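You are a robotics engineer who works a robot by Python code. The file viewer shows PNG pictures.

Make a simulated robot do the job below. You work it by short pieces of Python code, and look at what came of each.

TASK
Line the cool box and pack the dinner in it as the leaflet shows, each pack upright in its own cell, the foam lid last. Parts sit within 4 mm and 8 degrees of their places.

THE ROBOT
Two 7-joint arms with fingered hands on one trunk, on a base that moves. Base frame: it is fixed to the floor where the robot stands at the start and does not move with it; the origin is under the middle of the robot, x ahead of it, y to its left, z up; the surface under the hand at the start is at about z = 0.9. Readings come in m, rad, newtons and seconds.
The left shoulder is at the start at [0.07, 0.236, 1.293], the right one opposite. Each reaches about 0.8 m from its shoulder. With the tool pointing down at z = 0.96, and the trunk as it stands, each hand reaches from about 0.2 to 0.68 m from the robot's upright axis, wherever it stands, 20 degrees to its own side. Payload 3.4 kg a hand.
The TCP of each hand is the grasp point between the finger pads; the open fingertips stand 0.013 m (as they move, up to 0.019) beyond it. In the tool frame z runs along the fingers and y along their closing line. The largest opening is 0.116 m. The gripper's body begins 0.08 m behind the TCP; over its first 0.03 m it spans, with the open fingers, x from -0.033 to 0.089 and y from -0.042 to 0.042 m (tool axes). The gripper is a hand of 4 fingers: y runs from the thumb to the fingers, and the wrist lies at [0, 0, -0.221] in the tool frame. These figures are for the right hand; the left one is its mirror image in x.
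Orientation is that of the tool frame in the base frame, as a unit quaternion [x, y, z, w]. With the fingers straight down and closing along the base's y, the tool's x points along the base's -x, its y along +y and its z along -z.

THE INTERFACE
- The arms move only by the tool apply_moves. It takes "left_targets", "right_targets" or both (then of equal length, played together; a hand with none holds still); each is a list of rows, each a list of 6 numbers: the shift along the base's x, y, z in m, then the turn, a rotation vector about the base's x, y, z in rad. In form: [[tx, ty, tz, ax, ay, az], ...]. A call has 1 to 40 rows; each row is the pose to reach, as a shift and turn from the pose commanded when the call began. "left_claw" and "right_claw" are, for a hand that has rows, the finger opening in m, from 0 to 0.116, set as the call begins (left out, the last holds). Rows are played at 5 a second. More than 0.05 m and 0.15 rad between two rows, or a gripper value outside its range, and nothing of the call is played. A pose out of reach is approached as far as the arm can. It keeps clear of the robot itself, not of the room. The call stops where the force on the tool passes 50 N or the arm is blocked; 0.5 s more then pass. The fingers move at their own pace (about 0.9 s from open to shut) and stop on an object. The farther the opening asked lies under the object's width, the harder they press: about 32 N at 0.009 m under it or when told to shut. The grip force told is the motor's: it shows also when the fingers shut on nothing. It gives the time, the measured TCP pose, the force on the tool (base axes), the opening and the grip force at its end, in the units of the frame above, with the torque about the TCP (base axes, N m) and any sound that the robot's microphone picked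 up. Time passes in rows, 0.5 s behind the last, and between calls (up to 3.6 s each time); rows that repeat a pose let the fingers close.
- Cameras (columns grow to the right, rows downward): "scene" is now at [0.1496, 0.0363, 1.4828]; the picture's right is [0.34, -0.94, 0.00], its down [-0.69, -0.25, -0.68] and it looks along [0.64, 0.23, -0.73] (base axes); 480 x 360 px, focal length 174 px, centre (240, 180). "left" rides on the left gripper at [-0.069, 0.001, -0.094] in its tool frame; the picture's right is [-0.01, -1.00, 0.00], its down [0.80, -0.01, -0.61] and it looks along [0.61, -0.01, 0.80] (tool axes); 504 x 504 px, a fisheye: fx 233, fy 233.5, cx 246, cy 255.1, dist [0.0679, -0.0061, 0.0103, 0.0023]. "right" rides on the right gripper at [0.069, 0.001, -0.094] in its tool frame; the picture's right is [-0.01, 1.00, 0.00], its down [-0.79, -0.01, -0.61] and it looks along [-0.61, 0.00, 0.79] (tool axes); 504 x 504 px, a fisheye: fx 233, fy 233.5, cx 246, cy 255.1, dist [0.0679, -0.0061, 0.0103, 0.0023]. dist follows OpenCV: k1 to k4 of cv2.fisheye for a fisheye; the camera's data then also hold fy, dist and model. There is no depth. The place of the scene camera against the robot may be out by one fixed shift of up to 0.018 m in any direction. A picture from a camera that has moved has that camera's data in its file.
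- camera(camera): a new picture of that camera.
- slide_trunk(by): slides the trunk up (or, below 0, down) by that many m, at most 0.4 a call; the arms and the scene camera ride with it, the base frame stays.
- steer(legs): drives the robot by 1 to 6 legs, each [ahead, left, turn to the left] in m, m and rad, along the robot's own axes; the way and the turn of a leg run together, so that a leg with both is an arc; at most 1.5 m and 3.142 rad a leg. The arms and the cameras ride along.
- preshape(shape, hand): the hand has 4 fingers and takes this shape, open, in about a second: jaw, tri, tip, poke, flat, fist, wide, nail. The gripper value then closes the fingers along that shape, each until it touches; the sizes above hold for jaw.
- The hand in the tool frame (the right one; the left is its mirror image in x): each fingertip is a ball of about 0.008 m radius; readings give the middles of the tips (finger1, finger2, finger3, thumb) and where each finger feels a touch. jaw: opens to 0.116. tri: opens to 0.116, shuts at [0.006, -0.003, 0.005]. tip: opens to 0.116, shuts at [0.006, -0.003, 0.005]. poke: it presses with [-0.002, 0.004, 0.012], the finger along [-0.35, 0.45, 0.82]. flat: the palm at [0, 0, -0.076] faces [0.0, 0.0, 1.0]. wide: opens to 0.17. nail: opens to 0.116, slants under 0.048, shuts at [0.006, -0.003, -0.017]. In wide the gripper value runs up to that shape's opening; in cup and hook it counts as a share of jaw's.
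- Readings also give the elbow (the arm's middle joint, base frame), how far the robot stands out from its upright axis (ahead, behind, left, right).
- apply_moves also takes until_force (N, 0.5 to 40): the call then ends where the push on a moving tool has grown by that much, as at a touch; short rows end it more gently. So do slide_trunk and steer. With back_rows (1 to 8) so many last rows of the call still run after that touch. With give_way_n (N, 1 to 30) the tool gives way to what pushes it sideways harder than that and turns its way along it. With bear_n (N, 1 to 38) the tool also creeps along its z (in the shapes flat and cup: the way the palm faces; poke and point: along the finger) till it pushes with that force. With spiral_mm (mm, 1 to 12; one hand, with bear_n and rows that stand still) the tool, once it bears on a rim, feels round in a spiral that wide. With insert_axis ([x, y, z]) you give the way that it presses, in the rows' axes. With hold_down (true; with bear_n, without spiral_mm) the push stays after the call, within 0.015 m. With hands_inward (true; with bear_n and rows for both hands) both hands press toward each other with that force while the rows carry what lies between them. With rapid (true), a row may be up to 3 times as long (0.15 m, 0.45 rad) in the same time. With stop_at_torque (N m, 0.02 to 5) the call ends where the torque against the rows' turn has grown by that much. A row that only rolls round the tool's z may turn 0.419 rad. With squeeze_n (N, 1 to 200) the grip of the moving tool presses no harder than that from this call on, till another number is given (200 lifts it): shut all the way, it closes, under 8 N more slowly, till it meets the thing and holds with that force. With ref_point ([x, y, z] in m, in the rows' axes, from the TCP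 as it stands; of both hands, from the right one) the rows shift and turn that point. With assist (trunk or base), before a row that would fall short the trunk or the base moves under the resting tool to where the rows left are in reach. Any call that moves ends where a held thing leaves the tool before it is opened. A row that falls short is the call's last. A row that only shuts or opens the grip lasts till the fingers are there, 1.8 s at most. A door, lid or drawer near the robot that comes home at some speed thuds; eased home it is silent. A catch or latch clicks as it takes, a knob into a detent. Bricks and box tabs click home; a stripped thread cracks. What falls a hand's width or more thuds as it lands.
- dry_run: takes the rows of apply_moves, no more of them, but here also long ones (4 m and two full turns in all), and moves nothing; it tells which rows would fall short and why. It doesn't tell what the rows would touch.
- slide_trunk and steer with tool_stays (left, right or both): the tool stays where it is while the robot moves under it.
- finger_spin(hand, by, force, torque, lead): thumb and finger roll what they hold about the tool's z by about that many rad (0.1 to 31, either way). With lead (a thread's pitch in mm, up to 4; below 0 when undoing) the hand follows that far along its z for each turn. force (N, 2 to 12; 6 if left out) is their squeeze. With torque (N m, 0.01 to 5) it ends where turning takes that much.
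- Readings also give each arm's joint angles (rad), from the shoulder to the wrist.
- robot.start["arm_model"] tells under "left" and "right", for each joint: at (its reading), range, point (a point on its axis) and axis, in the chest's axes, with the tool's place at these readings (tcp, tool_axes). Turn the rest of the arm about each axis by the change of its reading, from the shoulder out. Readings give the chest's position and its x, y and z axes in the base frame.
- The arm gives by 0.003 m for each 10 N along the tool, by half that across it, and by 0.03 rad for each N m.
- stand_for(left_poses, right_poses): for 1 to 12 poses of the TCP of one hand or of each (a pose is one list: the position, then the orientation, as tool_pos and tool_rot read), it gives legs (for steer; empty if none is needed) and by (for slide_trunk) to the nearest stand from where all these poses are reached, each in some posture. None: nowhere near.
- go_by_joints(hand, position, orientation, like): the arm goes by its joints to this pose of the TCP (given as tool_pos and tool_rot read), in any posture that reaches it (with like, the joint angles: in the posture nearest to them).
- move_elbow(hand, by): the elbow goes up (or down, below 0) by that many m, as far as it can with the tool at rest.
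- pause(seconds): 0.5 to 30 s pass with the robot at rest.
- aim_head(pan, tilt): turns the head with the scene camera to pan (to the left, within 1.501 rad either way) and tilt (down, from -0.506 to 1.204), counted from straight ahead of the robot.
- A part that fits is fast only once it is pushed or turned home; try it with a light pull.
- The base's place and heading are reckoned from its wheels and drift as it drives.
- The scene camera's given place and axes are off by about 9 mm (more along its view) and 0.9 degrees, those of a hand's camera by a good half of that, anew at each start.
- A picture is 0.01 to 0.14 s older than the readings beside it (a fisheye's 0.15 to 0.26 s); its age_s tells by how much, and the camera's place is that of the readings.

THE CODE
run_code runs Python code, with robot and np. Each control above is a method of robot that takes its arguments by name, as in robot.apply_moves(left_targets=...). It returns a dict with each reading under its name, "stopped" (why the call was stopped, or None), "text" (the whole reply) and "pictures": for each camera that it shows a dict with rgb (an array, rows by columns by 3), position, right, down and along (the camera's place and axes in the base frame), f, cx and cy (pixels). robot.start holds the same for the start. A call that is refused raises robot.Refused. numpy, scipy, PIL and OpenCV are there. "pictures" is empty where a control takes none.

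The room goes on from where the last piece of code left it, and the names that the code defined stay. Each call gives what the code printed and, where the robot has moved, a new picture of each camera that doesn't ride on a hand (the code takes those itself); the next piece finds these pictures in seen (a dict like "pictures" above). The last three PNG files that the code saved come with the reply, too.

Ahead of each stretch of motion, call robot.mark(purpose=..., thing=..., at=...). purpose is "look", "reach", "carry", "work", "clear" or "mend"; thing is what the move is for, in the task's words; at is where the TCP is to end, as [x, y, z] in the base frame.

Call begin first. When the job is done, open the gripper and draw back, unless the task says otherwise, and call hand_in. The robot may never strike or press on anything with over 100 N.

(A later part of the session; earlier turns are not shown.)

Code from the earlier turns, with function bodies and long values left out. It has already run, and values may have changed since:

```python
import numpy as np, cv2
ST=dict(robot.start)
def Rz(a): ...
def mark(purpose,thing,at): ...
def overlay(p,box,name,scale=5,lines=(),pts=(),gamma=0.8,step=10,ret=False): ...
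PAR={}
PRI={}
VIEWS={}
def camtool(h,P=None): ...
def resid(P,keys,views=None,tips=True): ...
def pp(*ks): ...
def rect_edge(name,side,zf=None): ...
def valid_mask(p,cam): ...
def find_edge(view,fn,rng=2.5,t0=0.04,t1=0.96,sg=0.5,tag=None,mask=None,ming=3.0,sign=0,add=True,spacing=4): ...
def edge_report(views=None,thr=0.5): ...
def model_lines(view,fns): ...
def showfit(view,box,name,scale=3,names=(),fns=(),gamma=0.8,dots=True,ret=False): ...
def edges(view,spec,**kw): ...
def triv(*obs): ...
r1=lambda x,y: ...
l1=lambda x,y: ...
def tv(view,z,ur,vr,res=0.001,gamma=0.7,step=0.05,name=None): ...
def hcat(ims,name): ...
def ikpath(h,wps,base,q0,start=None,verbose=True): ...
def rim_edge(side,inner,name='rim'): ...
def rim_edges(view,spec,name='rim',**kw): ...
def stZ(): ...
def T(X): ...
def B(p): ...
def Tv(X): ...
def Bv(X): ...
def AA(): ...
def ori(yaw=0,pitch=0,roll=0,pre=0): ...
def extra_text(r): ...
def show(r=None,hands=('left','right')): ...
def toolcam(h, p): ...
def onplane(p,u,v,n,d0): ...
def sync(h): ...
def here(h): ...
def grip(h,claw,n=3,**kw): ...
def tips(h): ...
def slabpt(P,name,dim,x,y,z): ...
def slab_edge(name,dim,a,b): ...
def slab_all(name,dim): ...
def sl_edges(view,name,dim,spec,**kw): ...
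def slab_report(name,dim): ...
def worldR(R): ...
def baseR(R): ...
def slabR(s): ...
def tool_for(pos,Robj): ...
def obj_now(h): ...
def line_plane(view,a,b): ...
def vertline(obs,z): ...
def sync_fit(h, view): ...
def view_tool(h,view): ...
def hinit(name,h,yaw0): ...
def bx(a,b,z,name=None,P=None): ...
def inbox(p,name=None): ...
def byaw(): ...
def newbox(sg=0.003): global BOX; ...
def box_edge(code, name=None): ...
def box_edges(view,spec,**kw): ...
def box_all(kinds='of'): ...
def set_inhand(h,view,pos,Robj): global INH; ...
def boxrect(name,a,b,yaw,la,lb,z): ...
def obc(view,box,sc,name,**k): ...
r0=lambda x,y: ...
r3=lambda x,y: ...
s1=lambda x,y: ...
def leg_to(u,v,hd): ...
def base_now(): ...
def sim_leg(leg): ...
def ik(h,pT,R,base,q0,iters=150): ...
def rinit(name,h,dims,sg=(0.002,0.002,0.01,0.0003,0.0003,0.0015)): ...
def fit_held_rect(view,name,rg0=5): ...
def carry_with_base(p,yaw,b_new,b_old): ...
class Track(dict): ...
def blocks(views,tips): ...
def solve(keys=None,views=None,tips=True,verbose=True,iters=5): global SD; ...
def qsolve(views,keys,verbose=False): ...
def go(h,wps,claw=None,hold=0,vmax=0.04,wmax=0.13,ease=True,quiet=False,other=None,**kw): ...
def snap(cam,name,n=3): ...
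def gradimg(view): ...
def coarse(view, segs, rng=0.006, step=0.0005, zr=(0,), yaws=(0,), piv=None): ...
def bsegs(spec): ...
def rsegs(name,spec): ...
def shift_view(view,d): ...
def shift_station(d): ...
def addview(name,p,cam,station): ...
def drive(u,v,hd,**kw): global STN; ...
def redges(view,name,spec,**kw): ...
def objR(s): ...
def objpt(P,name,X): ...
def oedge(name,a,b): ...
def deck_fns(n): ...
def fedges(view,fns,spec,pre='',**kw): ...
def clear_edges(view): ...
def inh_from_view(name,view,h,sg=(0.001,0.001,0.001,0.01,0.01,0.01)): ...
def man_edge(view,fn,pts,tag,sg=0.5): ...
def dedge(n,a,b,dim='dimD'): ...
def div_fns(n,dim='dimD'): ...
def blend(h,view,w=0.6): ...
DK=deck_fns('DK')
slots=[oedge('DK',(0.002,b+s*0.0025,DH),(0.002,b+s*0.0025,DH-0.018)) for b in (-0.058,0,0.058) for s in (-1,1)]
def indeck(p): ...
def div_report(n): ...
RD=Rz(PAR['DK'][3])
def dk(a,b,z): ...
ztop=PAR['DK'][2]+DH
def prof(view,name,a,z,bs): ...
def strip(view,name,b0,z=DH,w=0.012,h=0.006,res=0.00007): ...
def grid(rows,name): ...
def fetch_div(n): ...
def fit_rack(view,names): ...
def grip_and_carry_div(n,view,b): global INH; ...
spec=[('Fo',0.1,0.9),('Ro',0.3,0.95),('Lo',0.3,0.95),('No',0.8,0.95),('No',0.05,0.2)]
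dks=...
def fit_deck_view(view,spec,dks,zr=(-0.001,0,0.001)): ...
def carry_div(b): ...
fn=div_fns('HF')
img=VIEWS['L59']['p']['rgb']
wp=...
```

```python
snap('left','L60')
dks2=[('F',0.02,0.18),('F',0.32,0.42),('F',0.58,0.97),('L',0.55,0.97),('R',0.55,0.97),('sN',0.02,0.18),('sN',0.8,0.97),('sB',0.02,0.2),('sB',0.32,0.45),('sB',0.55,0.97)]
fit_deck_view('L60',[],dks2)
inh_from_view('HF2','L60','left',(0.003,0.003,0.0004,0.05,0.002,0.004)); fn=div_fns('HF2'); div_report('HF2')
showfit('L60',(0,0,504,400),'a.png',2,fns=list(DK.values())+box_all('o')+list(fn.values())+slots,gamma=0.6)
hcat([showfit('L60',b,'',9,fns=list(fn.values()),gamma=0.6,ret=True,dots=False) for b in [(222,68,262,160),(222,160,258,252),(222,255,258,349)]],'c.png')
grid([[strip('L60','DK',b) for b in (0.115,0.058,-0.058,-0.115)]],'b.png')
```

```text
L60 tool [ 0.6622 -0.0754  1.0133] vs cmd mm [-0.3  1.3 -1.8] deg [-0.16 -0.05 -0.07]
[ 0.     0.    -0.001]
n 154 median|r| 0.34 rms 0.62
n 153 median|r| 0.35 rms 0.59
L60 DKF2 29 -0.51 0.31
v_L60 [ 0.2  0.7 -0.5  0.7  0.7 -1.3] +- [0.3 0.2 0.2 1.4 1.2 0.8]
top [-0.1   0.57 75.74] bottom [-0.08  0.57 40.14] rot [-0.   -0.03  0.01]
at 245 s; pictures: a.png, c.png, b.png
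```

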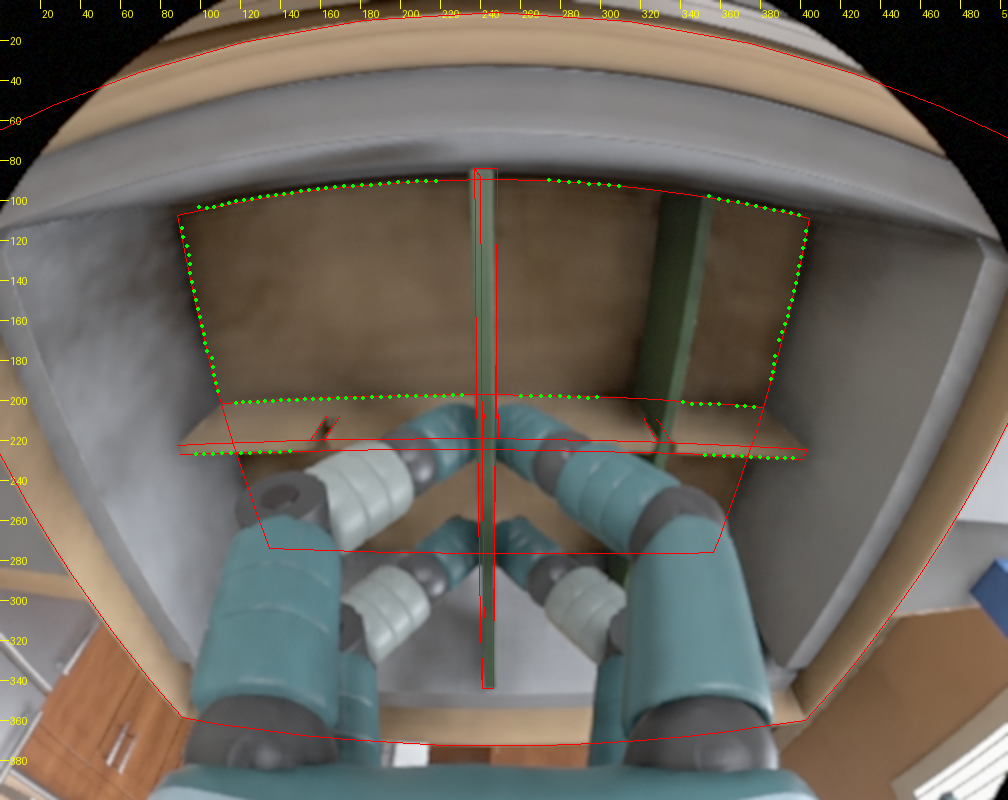

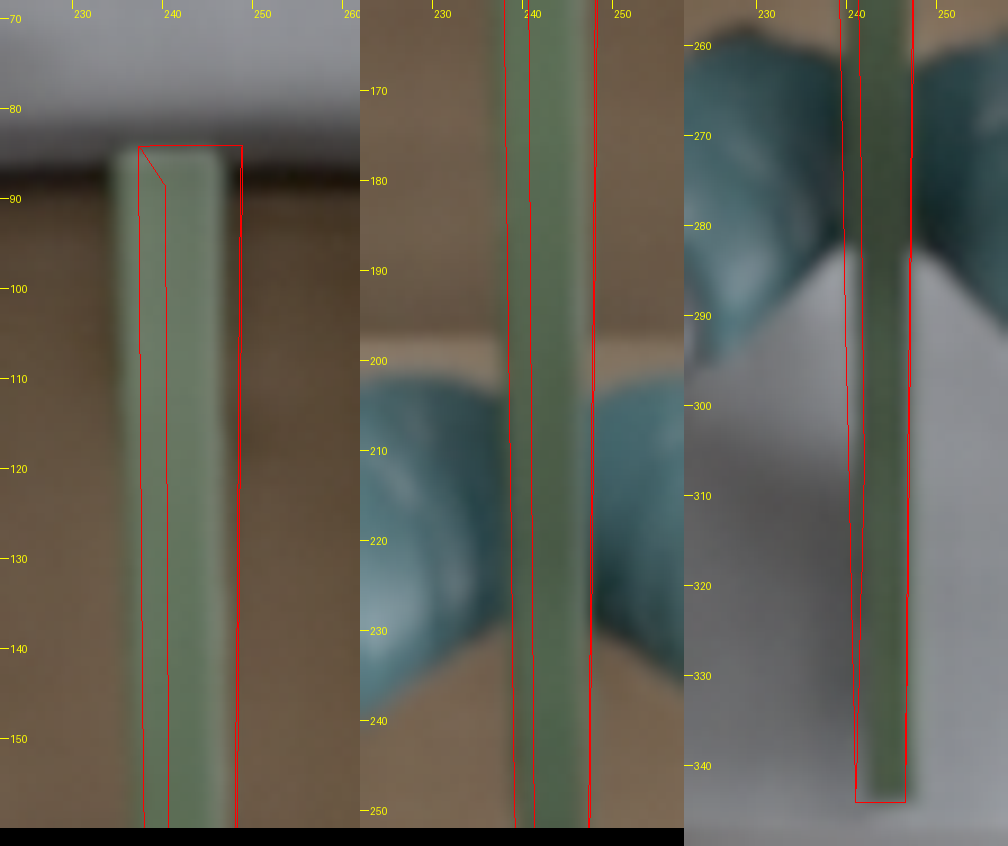

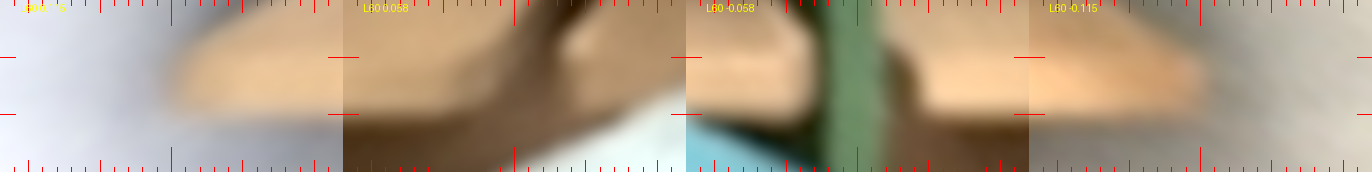

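```python
p,R=here('left'); dxy=RD.apply([0.0001,-0.0006,0]); R2_=Rz(np.radians(-0.5))*R
mark('work','green divider',p+[0,0,-0.040])
r=go('left',[(p+dxy+[0,0,-0.003],R2_,0.0015),(p+dxy+[0,0,-0.012],R2_,0.003),(p+dxy+[0,0,-0.035],R2_,0.005),(p+dxy+[0,0,-0.044],R2_,0.002)],until_force=3.5)
print('went down',1000*(p-here('left')[0]))
```

```text
left err mm [-0.1  0.6  2.8] deg [-0.29 -0.    0.58]
t 248.3 stopped: stopped in row 16 (left hand): the force on the tool changed by as much as 
left T [ 0.6625 -0.0767  0.9739] F [-0.2  1.1  0. ] M [ 0.03 -0.   -0.03] open 0.0 grip 11.8 q [ 1.27  0.44 -1.46  1.44 -1.84  1.51 -0.1 ]
went down [-0.12253099  0.59580715 41.18770637]
at 248 s; pictures: scene
```

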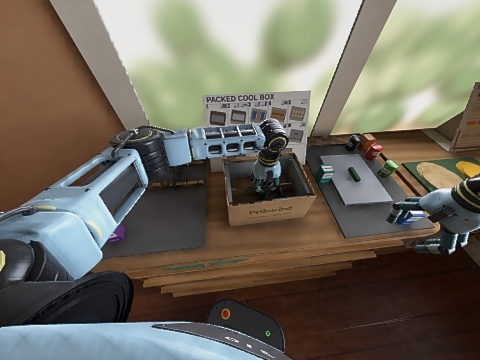

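```python
snap('left','L61')
dks3=[('F',0.02,0.15),('F',0.33,0.42),('F',0.6,0.97),('L',0.55,0.97),('R',0.55,0.97),('sN',0.85,0.97),('sB',0.02,0.15),('sB',0.7,0.97)]
fit_deck_view('L61',[],dks3,zr=(-0.002,-0.001,0,0.001))
inh_from_view('HF3','L61','left',(0.003,0.003,0.0004,0.05,0.002,0.004)); fn=div_fns('HF3'); div_report('HF3')
showfit('L61',(0,0,504,400),'a.png',2,fns=list(DK.values())+box_all('o')+list(fn.values()),gamma=0.6)
hcat([showfit('L61',b,'',9,fns=list(fn.values()),gamma=0.5,ret=True,dots=False) for b in [(222,68,262,160),(222,160,258,252),(222,255,258,349)]],'c.png')
```

```text
L61 tool [ 0.6627 -0.0766  0.9739] vs cmd mm [ 0.1  0.7 -0. ] deg [-0.12 -0.05  0.5 ]
[0.    0.001 0.   ]
n 127 median|r| 0.37 rms 0.7
n 126 median|r| 0.36 rms 0.69
L61 DKL3 15 -0.47 0.93
L61 DKsB6 6 0.55 0.56
L61 DKsB7 19 0.5 0.27
v_L61 [ 0.9  0.2  0.   0.7 -0.  -0.6] +- [0.3 0.2 0.1 1.4 1.1 0.8]
top [ 0.38 -1.11 35.68] bottom [ 0.4  -1.09  0.08] rot [ 0.03 -0.03  0.02]
at 248 s; pictures: a.png, c.png
```

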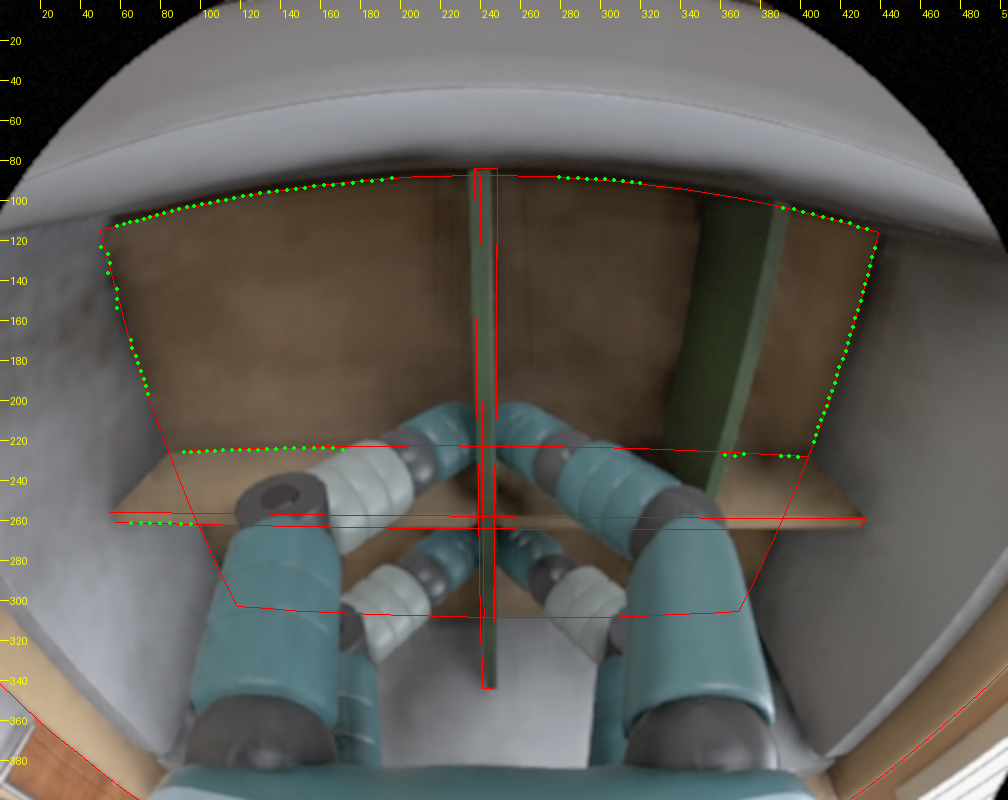

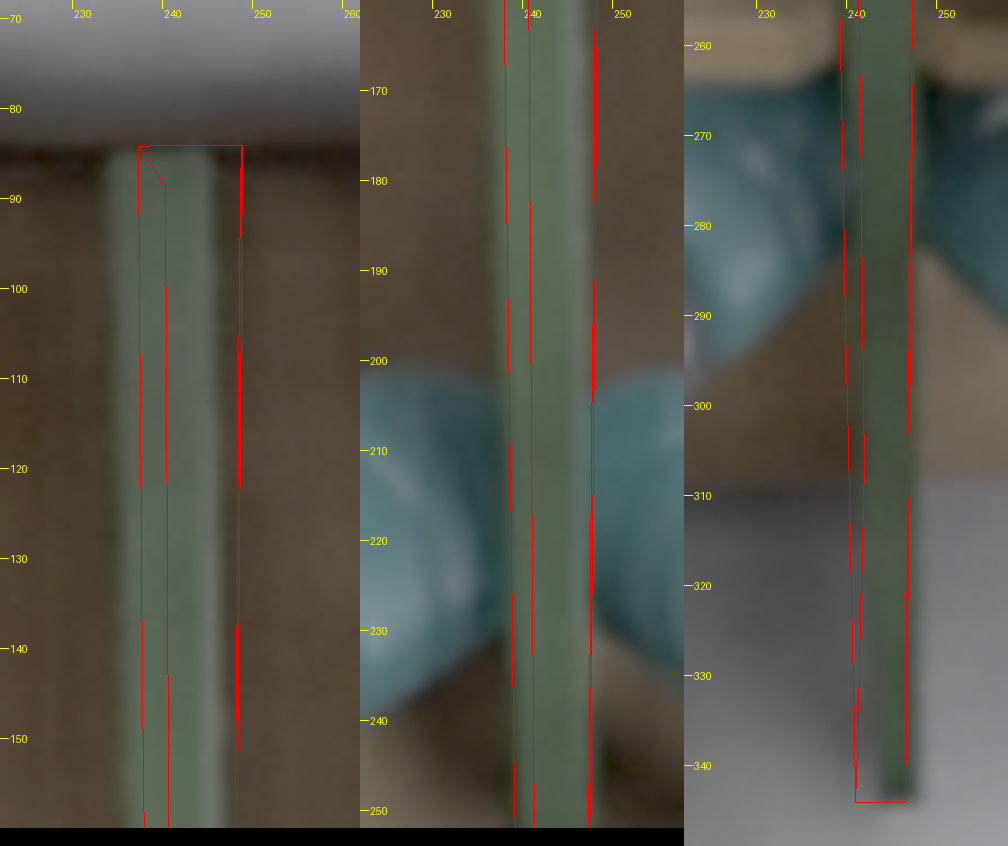

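```python
r=fetch_div('E3')
```

```text
left err mm [-0.4  0.   0.6] deg [ 0.11 -0.02  0.38]
t 255.1 stopped: no
left T [0.806  0.2584 0.9386] F [-0.5  0.8 -0.1] M [-0.02 -0.01 -0.01] open 0.018 grip 0.0 q [ 1.11  1.13 -1.35  1.29 -1.7   1.33 -0.93]
at 255 s; pictures: scene
```

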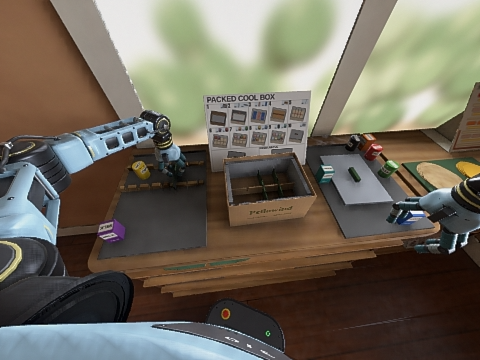

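```python
snap('left','L62'); fit_rack('L62',['E3'])
overlay(VIEWS['L62']['p'],(0,0,504,504),'b.png',2,step=20,gamma=0.6)
```

```text
L62 tool [0.8066 0.2588 0.9384] vs cmd mm [0.2 0.5 0.4] deg [ 0.16 -0.11  0.2 ]
n 66 median|r| 0.11 rms 0.18
n 66 median|r| 0.11 rms 0.18
tool [0.8091 0.2609 0.9379] divider in tool [ 2.8 -2.4 -3.5]
at 255 s; pictures: a.png, b.png
```

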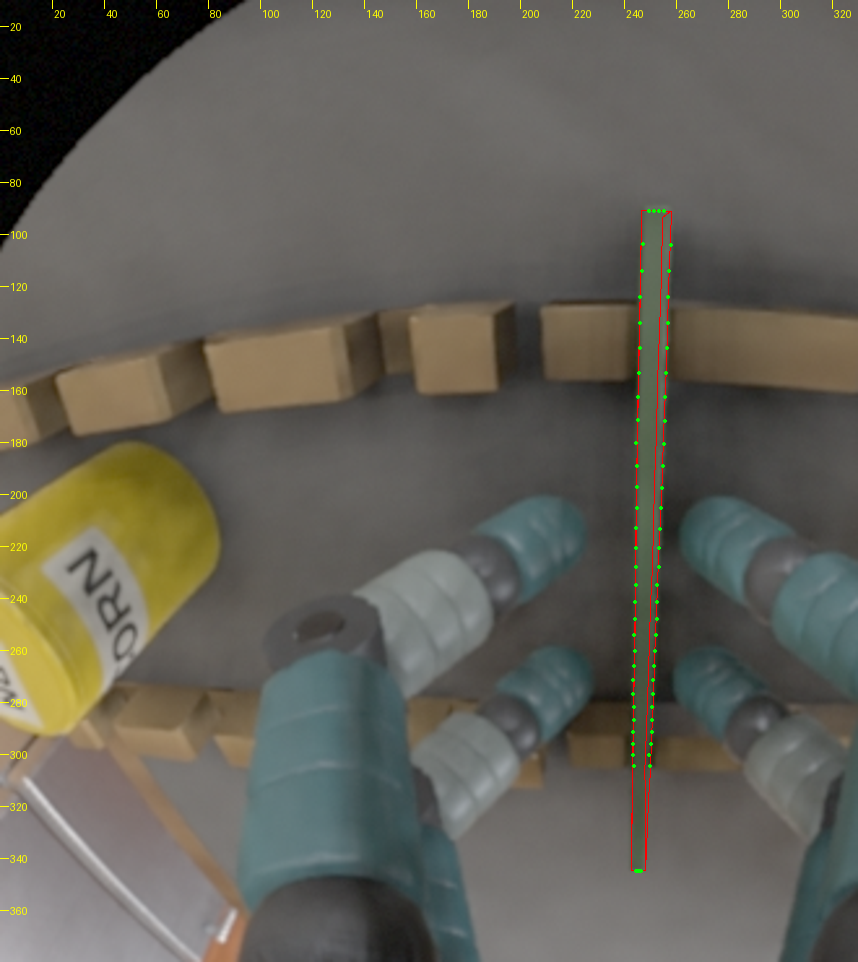

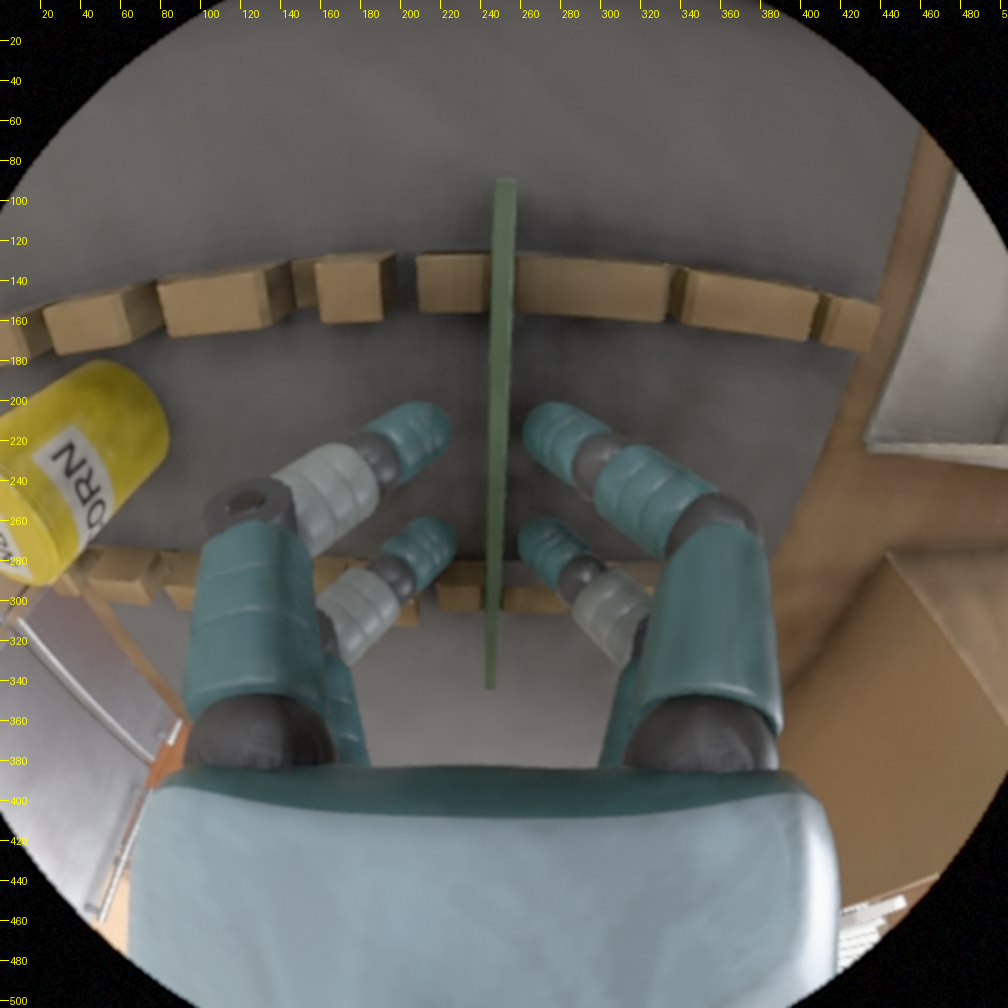

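```python
n='E3'; sync_fit('left','L62'); p,R=here('left'); Rw=worldR(R); o=Rw.inv().apply(PAR[n][:3]-p)
g=p+Rw.apply([o[0]*0.6,o[1]*0.8,0])
mark('reach','green divider',g)
r=go('left',[(g,R)],claw=0.0,hold=4,squeeze_n=12); print(ST['left_touch'])
INH=(Rw.inv().apply(PAR[n][:3]-g),Rw.inv()*Rz(PAR[n][3]+np.radians(0.7)))
assert sum(t is not None for t in ST['left_touch'])>=3 and ST['left_grip_force']>8
r=carry_div(0.0584)
```

```text
left err mm [-2.7 -0.  -0.2] deg [-0.09  0.02  0.05]
t 256.6 stopped: no
left T [0.8047 0.2588 0.9377] F [ 0.3 -0.1  1. ] M [-0.04 -0.01 -0.03] open 0.0008 grip 11.8 q [ 1.11  1.13 -1.35  1.3  -1.71  1.32 -0.92]
[[-0.0181, 0.0019, 0.0042], [0.0186, 0.003, 0.0044], [0.0197, -0.001, 0.0031], [-0.0184, -0.0029, 0.0037]]
left err mm [-4.4 -2.4  0.3] deg [-0.09  0.02 -0.09]
t 260.9 stopped: no
left T [ 0.6573 -0.02    1.0608] F [-0.1 -0.2 -0.5] M [-0.   -0.01 -0.01] open 0.0008 grip 11.8 q [ 1.38  0.66 -1.36  1.71 -1.71  1.68 -0.06]
[[-0.019, 0.0017, 0.0039], [0.0186, 0.0018, 0.0036], [0.0187, -0.0025, 0.004], [-0.0185, -0.0021, 0.0034]]
at 261 s; pictures: scene
```

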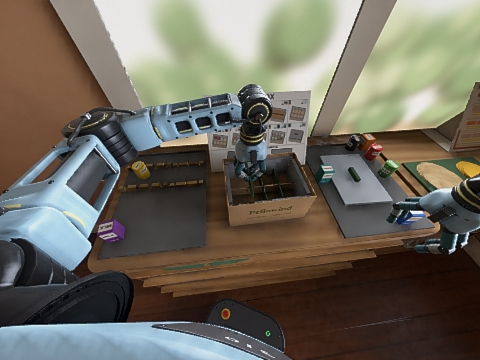

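```python
snap('left','L63')
spec=[('Fo',0.3,0.97),('Ro',0.05,0.4),('Lo',0.5,0.95),('No',0.05,0.25)]
dks=[('F',0.02,0.18),('F',0.32,0.42),('F',0.55,0.7),('F',0.8,0.97),('L',0.55,0.97),('R',0.55,0.97),('sN',0.02,0.2),('sN',0.3,0.45),('sN',0.55,0.72),('sN',0.8,0.97),('sB',0.02,0.2),('sB',0.32,0.45),('sB',0.55,0.7),('sB',0.8,0.97)]
fit_deck_view('L63',spec,dks)
inh_from_view('HG','L63','left',(0.003,0.003,0.0004,0.05,0.2,0.004)); fn=div_fns('HG'); div_report('HG')
showfit('L63',(0,0,504,400),'a.png',2,fns=list(DK.values())+box_all('o')+list(fn.values()),gamma=0.6)
hcat([showfit('L63',b,'',9,fns=list(fn.values()),gamma=0.6,ret=True,dots=False) for b in [(222,68,262,160),(222,160,258,252),(222,255,258,349)]],'c.png')
img=VIEWS['L63']['p']['rgb']
for y in (92,100,120,140,160,180,250,305,315,330): print(y,231,img[y,231:257,1].round().astype(int))
```

```text
L63 tool [ 0.6572 -0.0198  1.0609] vs cmd mm [-4.5 -2.1  0.4] deg [ 0.05 -0.   -0.08]
[ 0.0005  0.0015 -0.001 ]
n 237 median|r| 0.2 rms 0.38
n 235 median|r| 0.2 rms 0.38
L63 DKsB13 10 0.5 0.16
v_L63 [ 0.7  0.9 -0.2 -0.8  2.1  0.4] +- [0.3 0.2 0.1 1.1 1.  0.8]
top [ -4.13  55.22 122.87] bottom [-4.19 55.27 87.27] rot [ 0.08  0.1  -0.03]
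92 231 [40 38 39 40 41 40 40 50 63 68 68 67 67 65 64 65 75 84 58 34 30 30 29 28 28 27]
100 231 [43 43 45 45 46 47 47 55 65 69 68 68 68 66 67 65 73 77 57 38 36 35 35 35 35 35]
120 231 [52 51 52 51 51 52 52 55 59 63 64 64 63 64 64 67 72 67 53 46 44 44 44 42 42 41]
140 231 [52 52 52 50 50 50 50 52 59 63 64 64 64 63 64 70 80 72 57 50 49 49 47 47 46 45]
160 231 [50 50 50 49 50 51 50 49 59 64 63 63 63 62 63 71 83 69 52 48 49 50 49 49 49 49]
180 231 [71 69 69 69 70 68 60 50 52 54 55 55 56 55 57 67 83 85 82 80 79 77 76 74 73 73]
250 231 [74 72 71 69 69 68 65 55 46 48 51 51 50 50 53 66 77 80 79 80 79 78 75 74 72 71]
305 231 [49 51 53 56 58 60 62 60 53 44 44 45 45 44 52 64 69 69 69 68 68 69 68 68 67 68]
315 231 [ 83  89  93  99 103 106 110 110  94  60  42  45  45  46  74 109 115 112 112 112 112 113 114 113 113 112]
330 231 [176 179 175 136  77  33  23  28  34  42  49  50  51  49  45  35  28  28  27  27  26  26  27  26  25  24]
at 261 s; pictures: a.png, c.png
```

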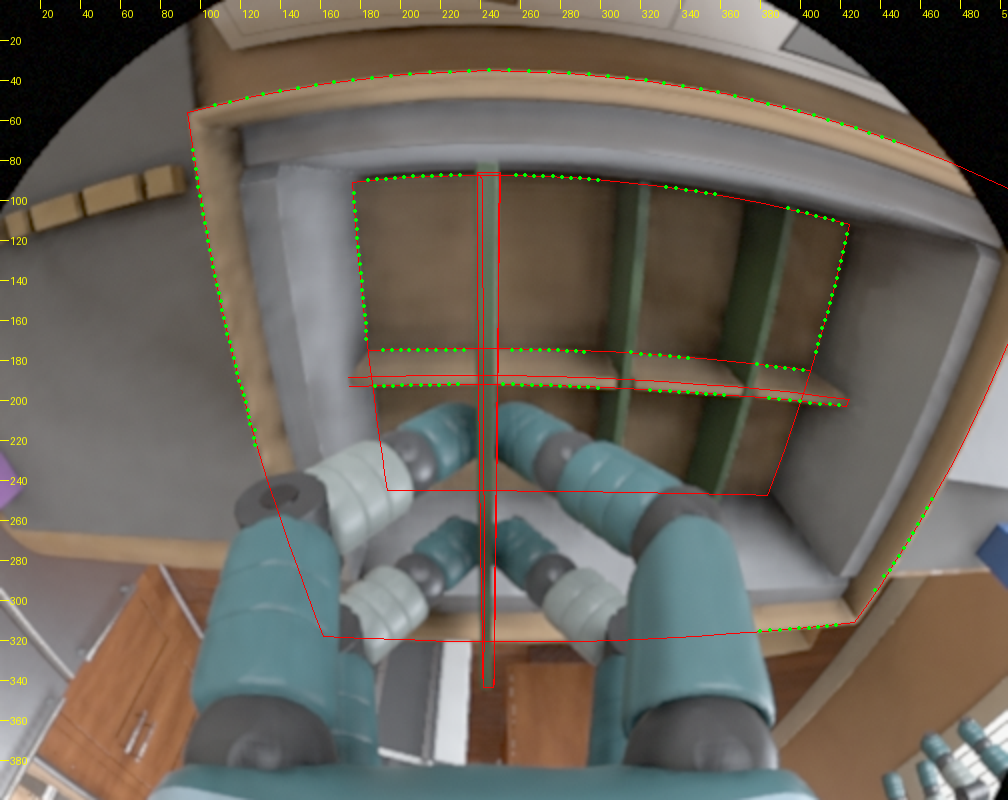

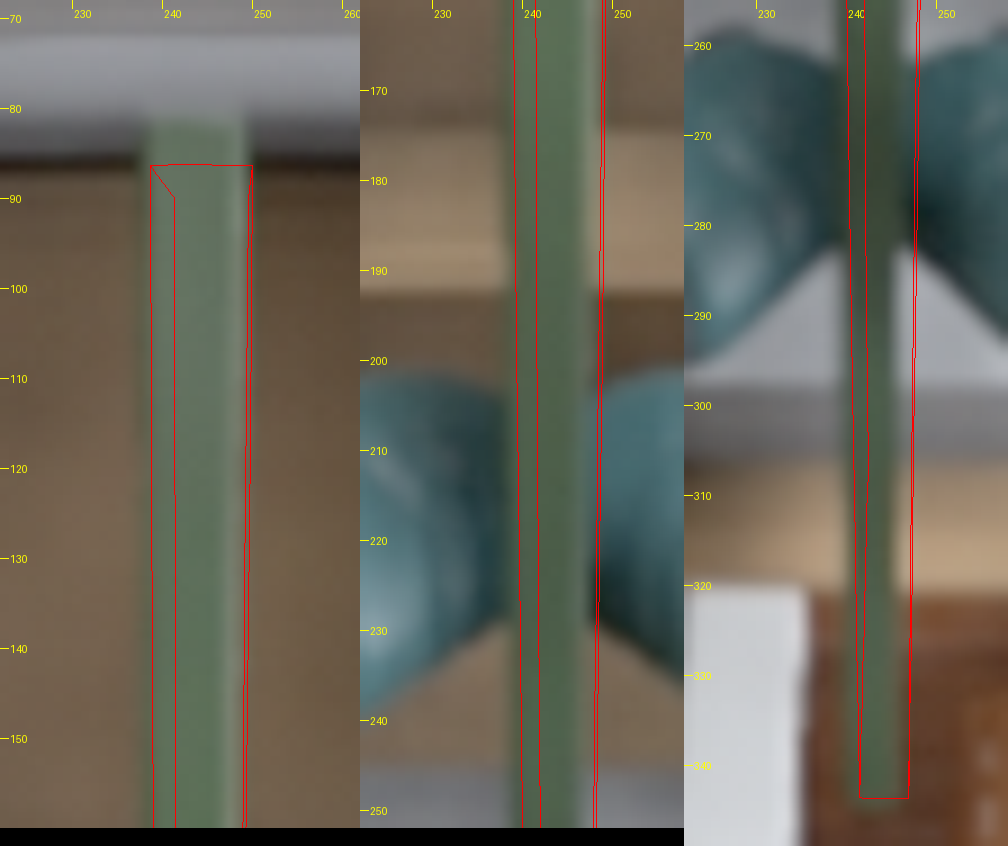

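```python
man_edge('L63',fn['tL'],[(238.1,92.5),(238.1,100.5),(238.3,120.5),(238.5,140.5),(238.8,160.5),(238.3,250.5),(239.5,305.5),(240.0,315.5),(240.0,330.5)],'m1',0.4)
man_edge('L63',fn['tR'],[(249.5,92.5),(249.5,100.5),(249.1,120.5),(249.0,140.5),(248.6,160.5),(246.5,250.5),(245.9,305.5),(245.6,315.5),(246.0,330.5)],'m2',0.4)
man_edge('L63',fn['tF'],[(241,80.7),(245,80.7)],'m4',0.4); man_edge('L63',fn['tN'],[(242.5,344.5),(244,344.5)],'m5',0.4)
inh_from_view('HG','L63','left',(0.004,0.003,0.0008,0.05,0.002,0.006)); PAR['HG'][4]=PRI['HG'][4]=np.radians(-0.2)
solve(keys=['HG'],views=['L63'],tips=False); div_report('HG')
set_inhand('left','L63',PAR['HG'][:3],objR(PAR['HG']))
wp=[tool_for(dk(0.0003,0.0578,z),RD)+(vm,) for z,vm in [(1.060,0.003),(ztop+0.0356+0.012,0.012),(ztop+0.0356+0.005,0.004)]]
r=go('left',wp,until_force=2.0,hold=1)
```

```text
n 257 median|r| 0.21 rms 0.42
top [ -2.15  55.81 124.14] bottom [-2.43 55.77 88.54] rot [-0.06  0.45 -0.36]
tool [ 0.6566 -0.0207  1.0616] in hand [-0.9  0.1 -4.8]
left err mm [0.9 1.3 0.6] deg [-0.22 -0.21  0.05]
t 263.8 stopped: no
left T [ 0.66   -0.0177  1.015 ] F [ 0.6 -0.7  1.1] M [-0.03 -0.02  0.02] open 0.0009 grip 11.9 q [ 1.3   0.67 -1.41  1.69 -1.79  1.58 -0.07]
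at 264 s; pictures: scene
```

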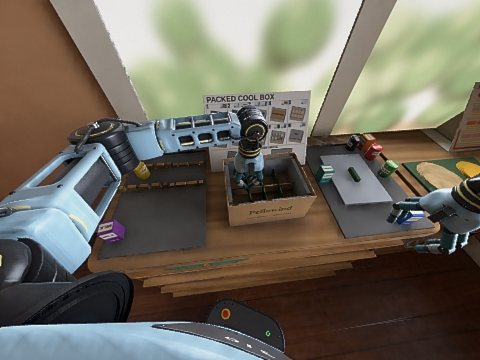

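```python
snap('left','L64')
dks2=[('F',0.02,0.15),('F',0.32,0.42),('F',0.55,0.7),('F',0.82,0.97),('L',0.55,0.97),('R',0.55,0.97),('sN',0.02,0.18),('sN',0.3,0.42),('sB',0.02,0.15),('sB',0.32,0.42),('sB',0.55,0.7),('sB',0.8,0.97)]
fit_deck_view('L64',[],dks2)
inh_from_view('HG2','L64','left',(0.003,0.003,0.0004,0.05,0.002,0.004)); fn=div_fns('HG2'); div_report('HG2')
showfit('L64',(0,0,504,400),'a.png',2,fns=list(DK.values())+box_all('o')+list(fn.values())+slots,gamma=0.6)
hcat([showfit('L64',b,'',9,fns=list(fn.values()),gamma=0.6,ret=True,dots=False) for b in [(222,68,262,160),(222,160,258,252),(222,255,258,349)]],'c.png')
grid([[strip('L64','DK',b) for b in (0.115,0.0,-0.058,-0.115)]],'b.png')
```

```text
L64 tool [ 0.6603 -0.0174  1.0142] vs cmd mm [ 1.2  1.5 -0.2] deg [-0.16 -0.11  0.  ]
[-0.0015  0.0005 -0.001 ]
n 122 median|r| 0.39 rms 0.55
n 122 median|r| 0.39 rms 0.55
L64 DKR5 16 0.51 0.29
v_L64 [ 0.1 -0.4 -1.   1.2  2.5 -0.4] +- [0.3 0.3 0.2 1.4 1.2 0.8]
top [ 2.6  58.69 77.23] bottom [ 2.67 58.61 41.63] rot [-0.12 -0.12  0.11]
at 264 s; pictures: a.png, c.png, b.png
```

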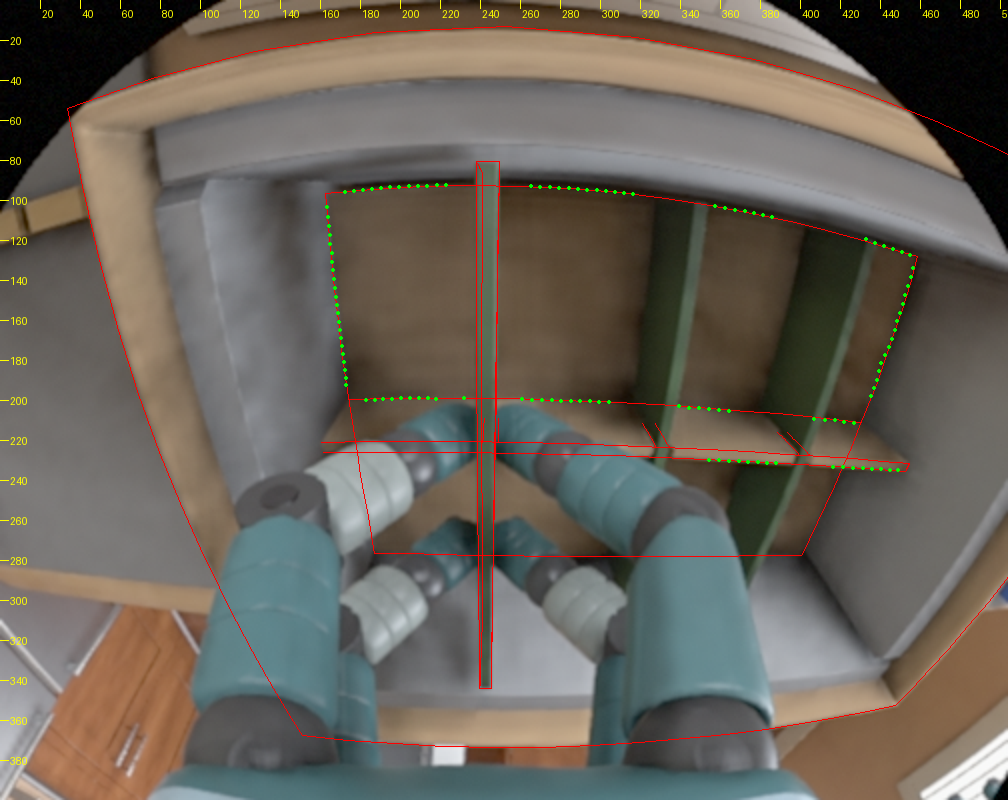

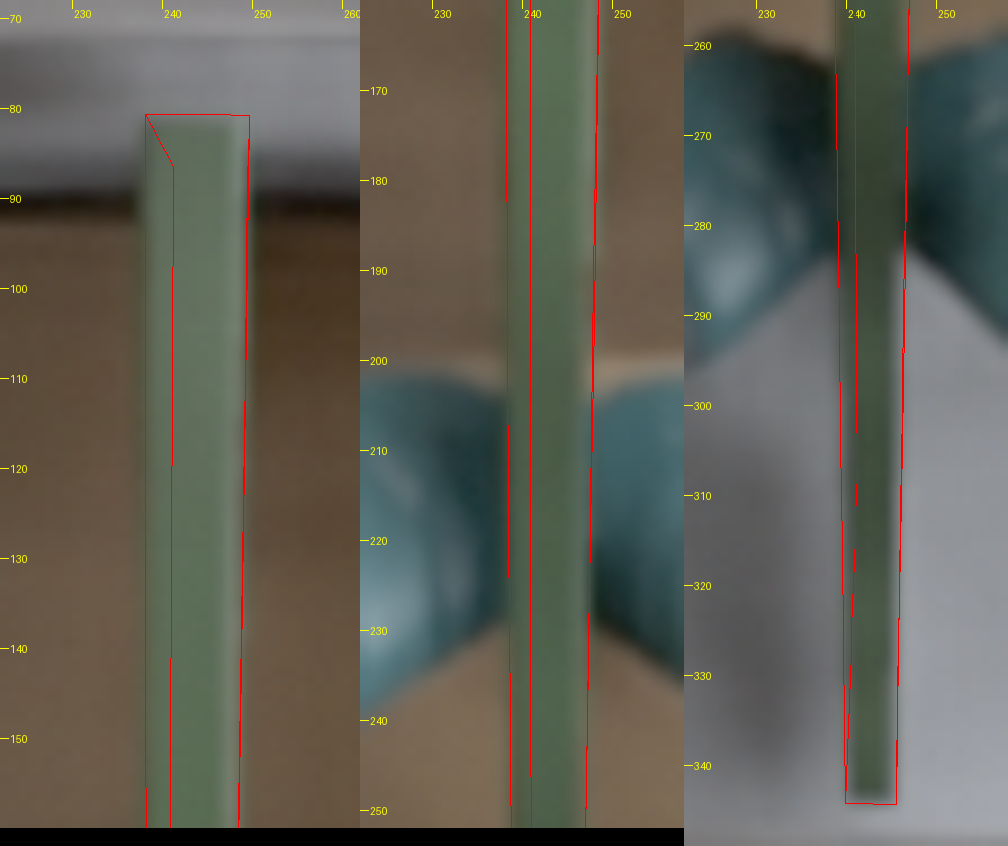

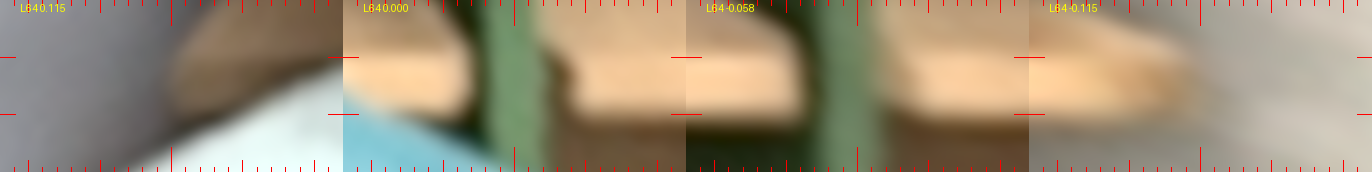

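```python
p,R=here('left'); dxy=RD.apply([-0.0024,-0.0004,0])
mark('work','green divider',p+[0,0,-0.041])
r=go('left',[(p+dxy+[0,0,-0.002],R,0.0012),(p+dxy+[0,0,-0.012],R,0.003),(p+dxy+[0,0,-0.036],R,0.005),(p+dxy+[0,0,-0.045],R,0.002)],until_force=3.5)
print('went down',1000*(p-here('left')[0]))
```

```text
left err mm [ 1.9  2.  19. ] deg [-0.22 -0.21  0.05]
t 266.6 stopped: stopped in row 12 (left hand): the force on the tool changed by as much as 
left T [ 0.6586 -0.0174  0.9884] F [ 0.5 -0.3  0.4] M [ 0.01 -0.01  0.03] open 0.0008 grip 12.3 q [ 1.26  0.66 -1.44  1.68 -1.83  1.54 -0.08]
went down [ 2.38322859  0.49012394 26.04180538]
at 267 s; pictures: scene
```

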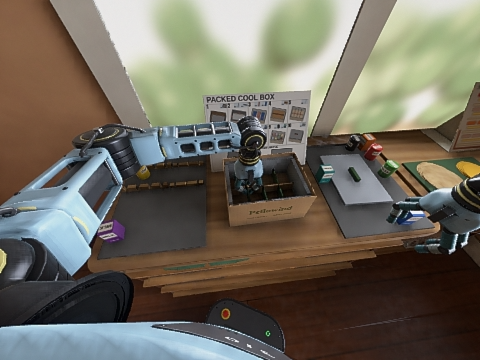

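```python
snap('left','L65')
dks3=[('F',0.02,0.12),('F',0.33,0.4),('F',0.55,0.68),('F',0.83,0.97),('L',0.6,0.97),('R',0.65,0.97),('sN',0.03,0.18),('sB',0.02,0.12),('sB',0.3,0.38),('sB',0.9,0.98)]
fit_deck_view('L65',[],dks3,zr=(-0.002,-0.001,0,0.001))
inh_from_view('HG3','L65','left',(0.003,0.003,0.0004,0.05,0.002,0.004)); fn=div_fns('HG3'); div_report('HG3')
showfit('L65',(0,0,504,400),'a.png',2,fns=list(DK.values())+box_all('o')+list(fn.values()),gamma=0.6)
hcat([showfit('L65',b,'',9,fns=list(fn.values()),gamma=0.5,ret=True,dots=False) for b in [(222,68,262,160),(222,160,258,252),(222,255,258,349)]],'c.png')
```

```text
L65 tool [ 0.6592 -0.0164  0.9887] vs cmd mm [2.5 3.  0.3] deg [-0.17 -0.17 -0.  ]
[-0.0005  0.0025  0.001 ]
n 84 median|r| 0.35 rms 0.86
n 90 median|r| 0.33 rms 0.73
L65 DKF0 4 0.06 0.82
L65 DKsB7 3 0.62 0.58
v_L65 [ 1.9 -1.3  2.2  0.7  2.5  0.4] +- [0.3 0.2 0.2 1.4 1.2 0.8]
top [ 0.37 58.08 48.6 ] bottom [ 0.46 57.98 13.  ] rot [-0.16 -0.15  0.07]
at 267 s; pictures: a.png, c.png
```

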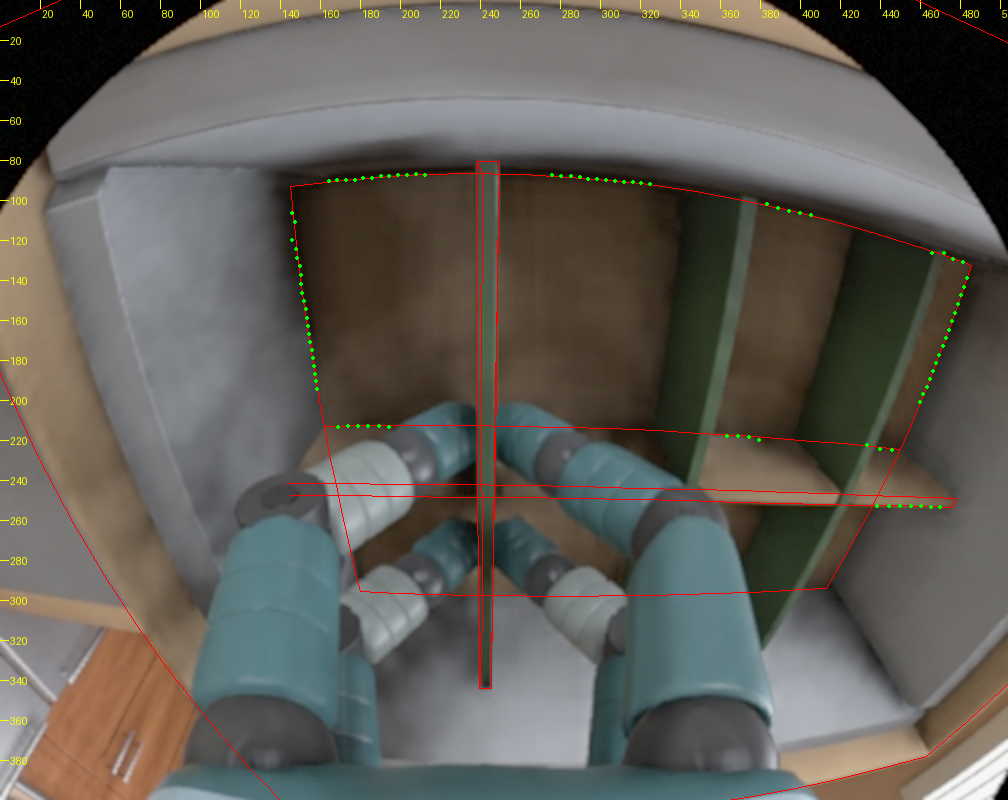

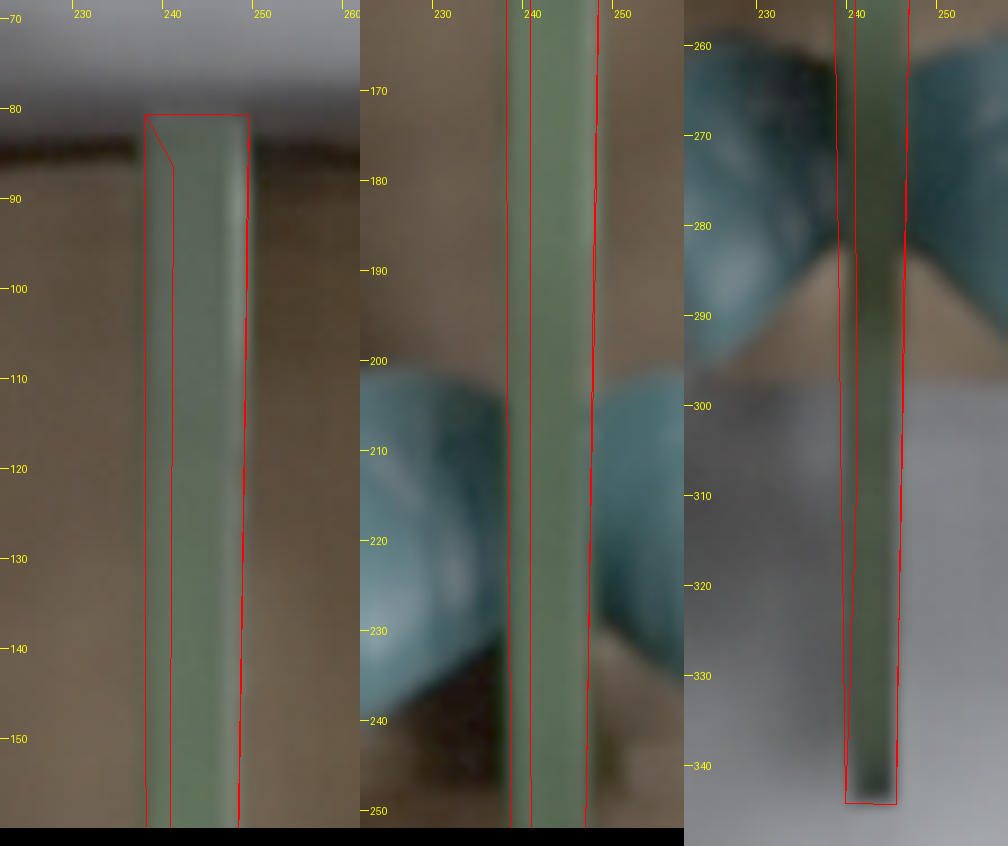

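```python
print(ST['left_touch'],ST['left_fingertips']); print(r['text'][:1500])
snap('scene','S65'); snap('right','R65')
showfit('L65',(0,60,220,360),'a.png',3.4,names=['WL','WB','WF'],fns=box_all('o'),gamma=0.6,dots=False)
hcat([showfit('S56',(215,140,325,235),'',6,fns=box_all('ob'),gamma=0.6,ret=True),showfit('S65',(215,140,325,235),'',6,fns=box_all('ob'),gamma=0.6,ret=True)],'b.png')
overlay(VIEWS['R65']['p'],(0,200,140,400),'c.png',5,gamma=0.6)
```

```text
[[-0.0191, 0.0018, 0.0035], [0.0194, 0.0015, 0.0035], [0.0186, -0.0017, 0.0037], [-0.0195, -0.0022, 0.0043]] [[-0.0192, 0.0071, 0.0037], [0.019, 0.008, 0.0042], [0.0189, -0.0065, 0.004], [-0.0174, -0.0068, 0.0042]]
clock: 266.6
left_tool_pos: [0.6139, 0.2194, 0.9884]
left_tool_rot: [-0.207, 0.978, 0.002, 0.006]
left_ft_force: [0.6, -0.1, 0.4]
left_moment: [0.01, -0.01, 0.03]
left_opening: 0.0008
left_grip_force: 12.3
left_shape: jaw
left_fingertips: [[-0.0192, 0.0071, 0.0037], [0.019, 0.008, 0.0042], [0.0189, -0.0065, 0.004], [-0.0174, -0.0068, 0.0042]]
left_touch: [[-0.0191, 0.0018, 0.0035], [0.0194, 0.0015, 0.0035], [0.0186, -0.0017, 0.0037], [-0.0195, -0.0022, 0.0043]]
left_joint angles: [1.262, 0.665, -1.436, 1.679, -1.829, 1.538, -0.075]
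left_elbow: [0.4426, 0.4716, 1.2271]
right_tool_pos: [0.5333, -0.2025, 1.0768]
right_tool_rot: [0.893, -0.449, 0.0, -0.001]
right_ft_force: [-0.1, -0.1, -0.3]
right_moment: [0.01, -0.01, 0.01]
right_opening: 0.0584
right_grip_force: 0.0
right_shape: jaw
right_fingertips: [[0.019, 0.0376, 0.0045], [-0.0189, 0.0365, 0.0057], [-0.0188, -0.0372, 0.0042], [0.0187, -0.0369, 0.0039]]
right_joint angles: [1.23, 1.164, -1.169, 1.979, -1.66, 1.7, 0.066]
right_elbow: [0.2833, -0.3765, 1.2617]
left joints allow a turn about the tool's z of: [2.967, -3.142]
trunk travel left (down, up): [-0.802, 0.138]
robot x, y, heading: [0.1202, 0.1132, -0.076]
stands out: [0.573, 0.263, 0.449, 0.548]
chest position: [0.1245, 0.113, 1.2958]
chest axes: [[0.9971, -0.0764, -0.0027], [0.0764, 0.9971, 0.0005], [0.0027, -0.0007, 1.0]]
head pan, tilt: [0.353, 0.901]
stopped in row 12 (left hand): the force on the tool changed by as much as was asked; the commanded pose now lies on
R65 tool [ 0.4299 -0.381   1.0767]
at 267 s; pictures: a.png, b.png, c.png
```

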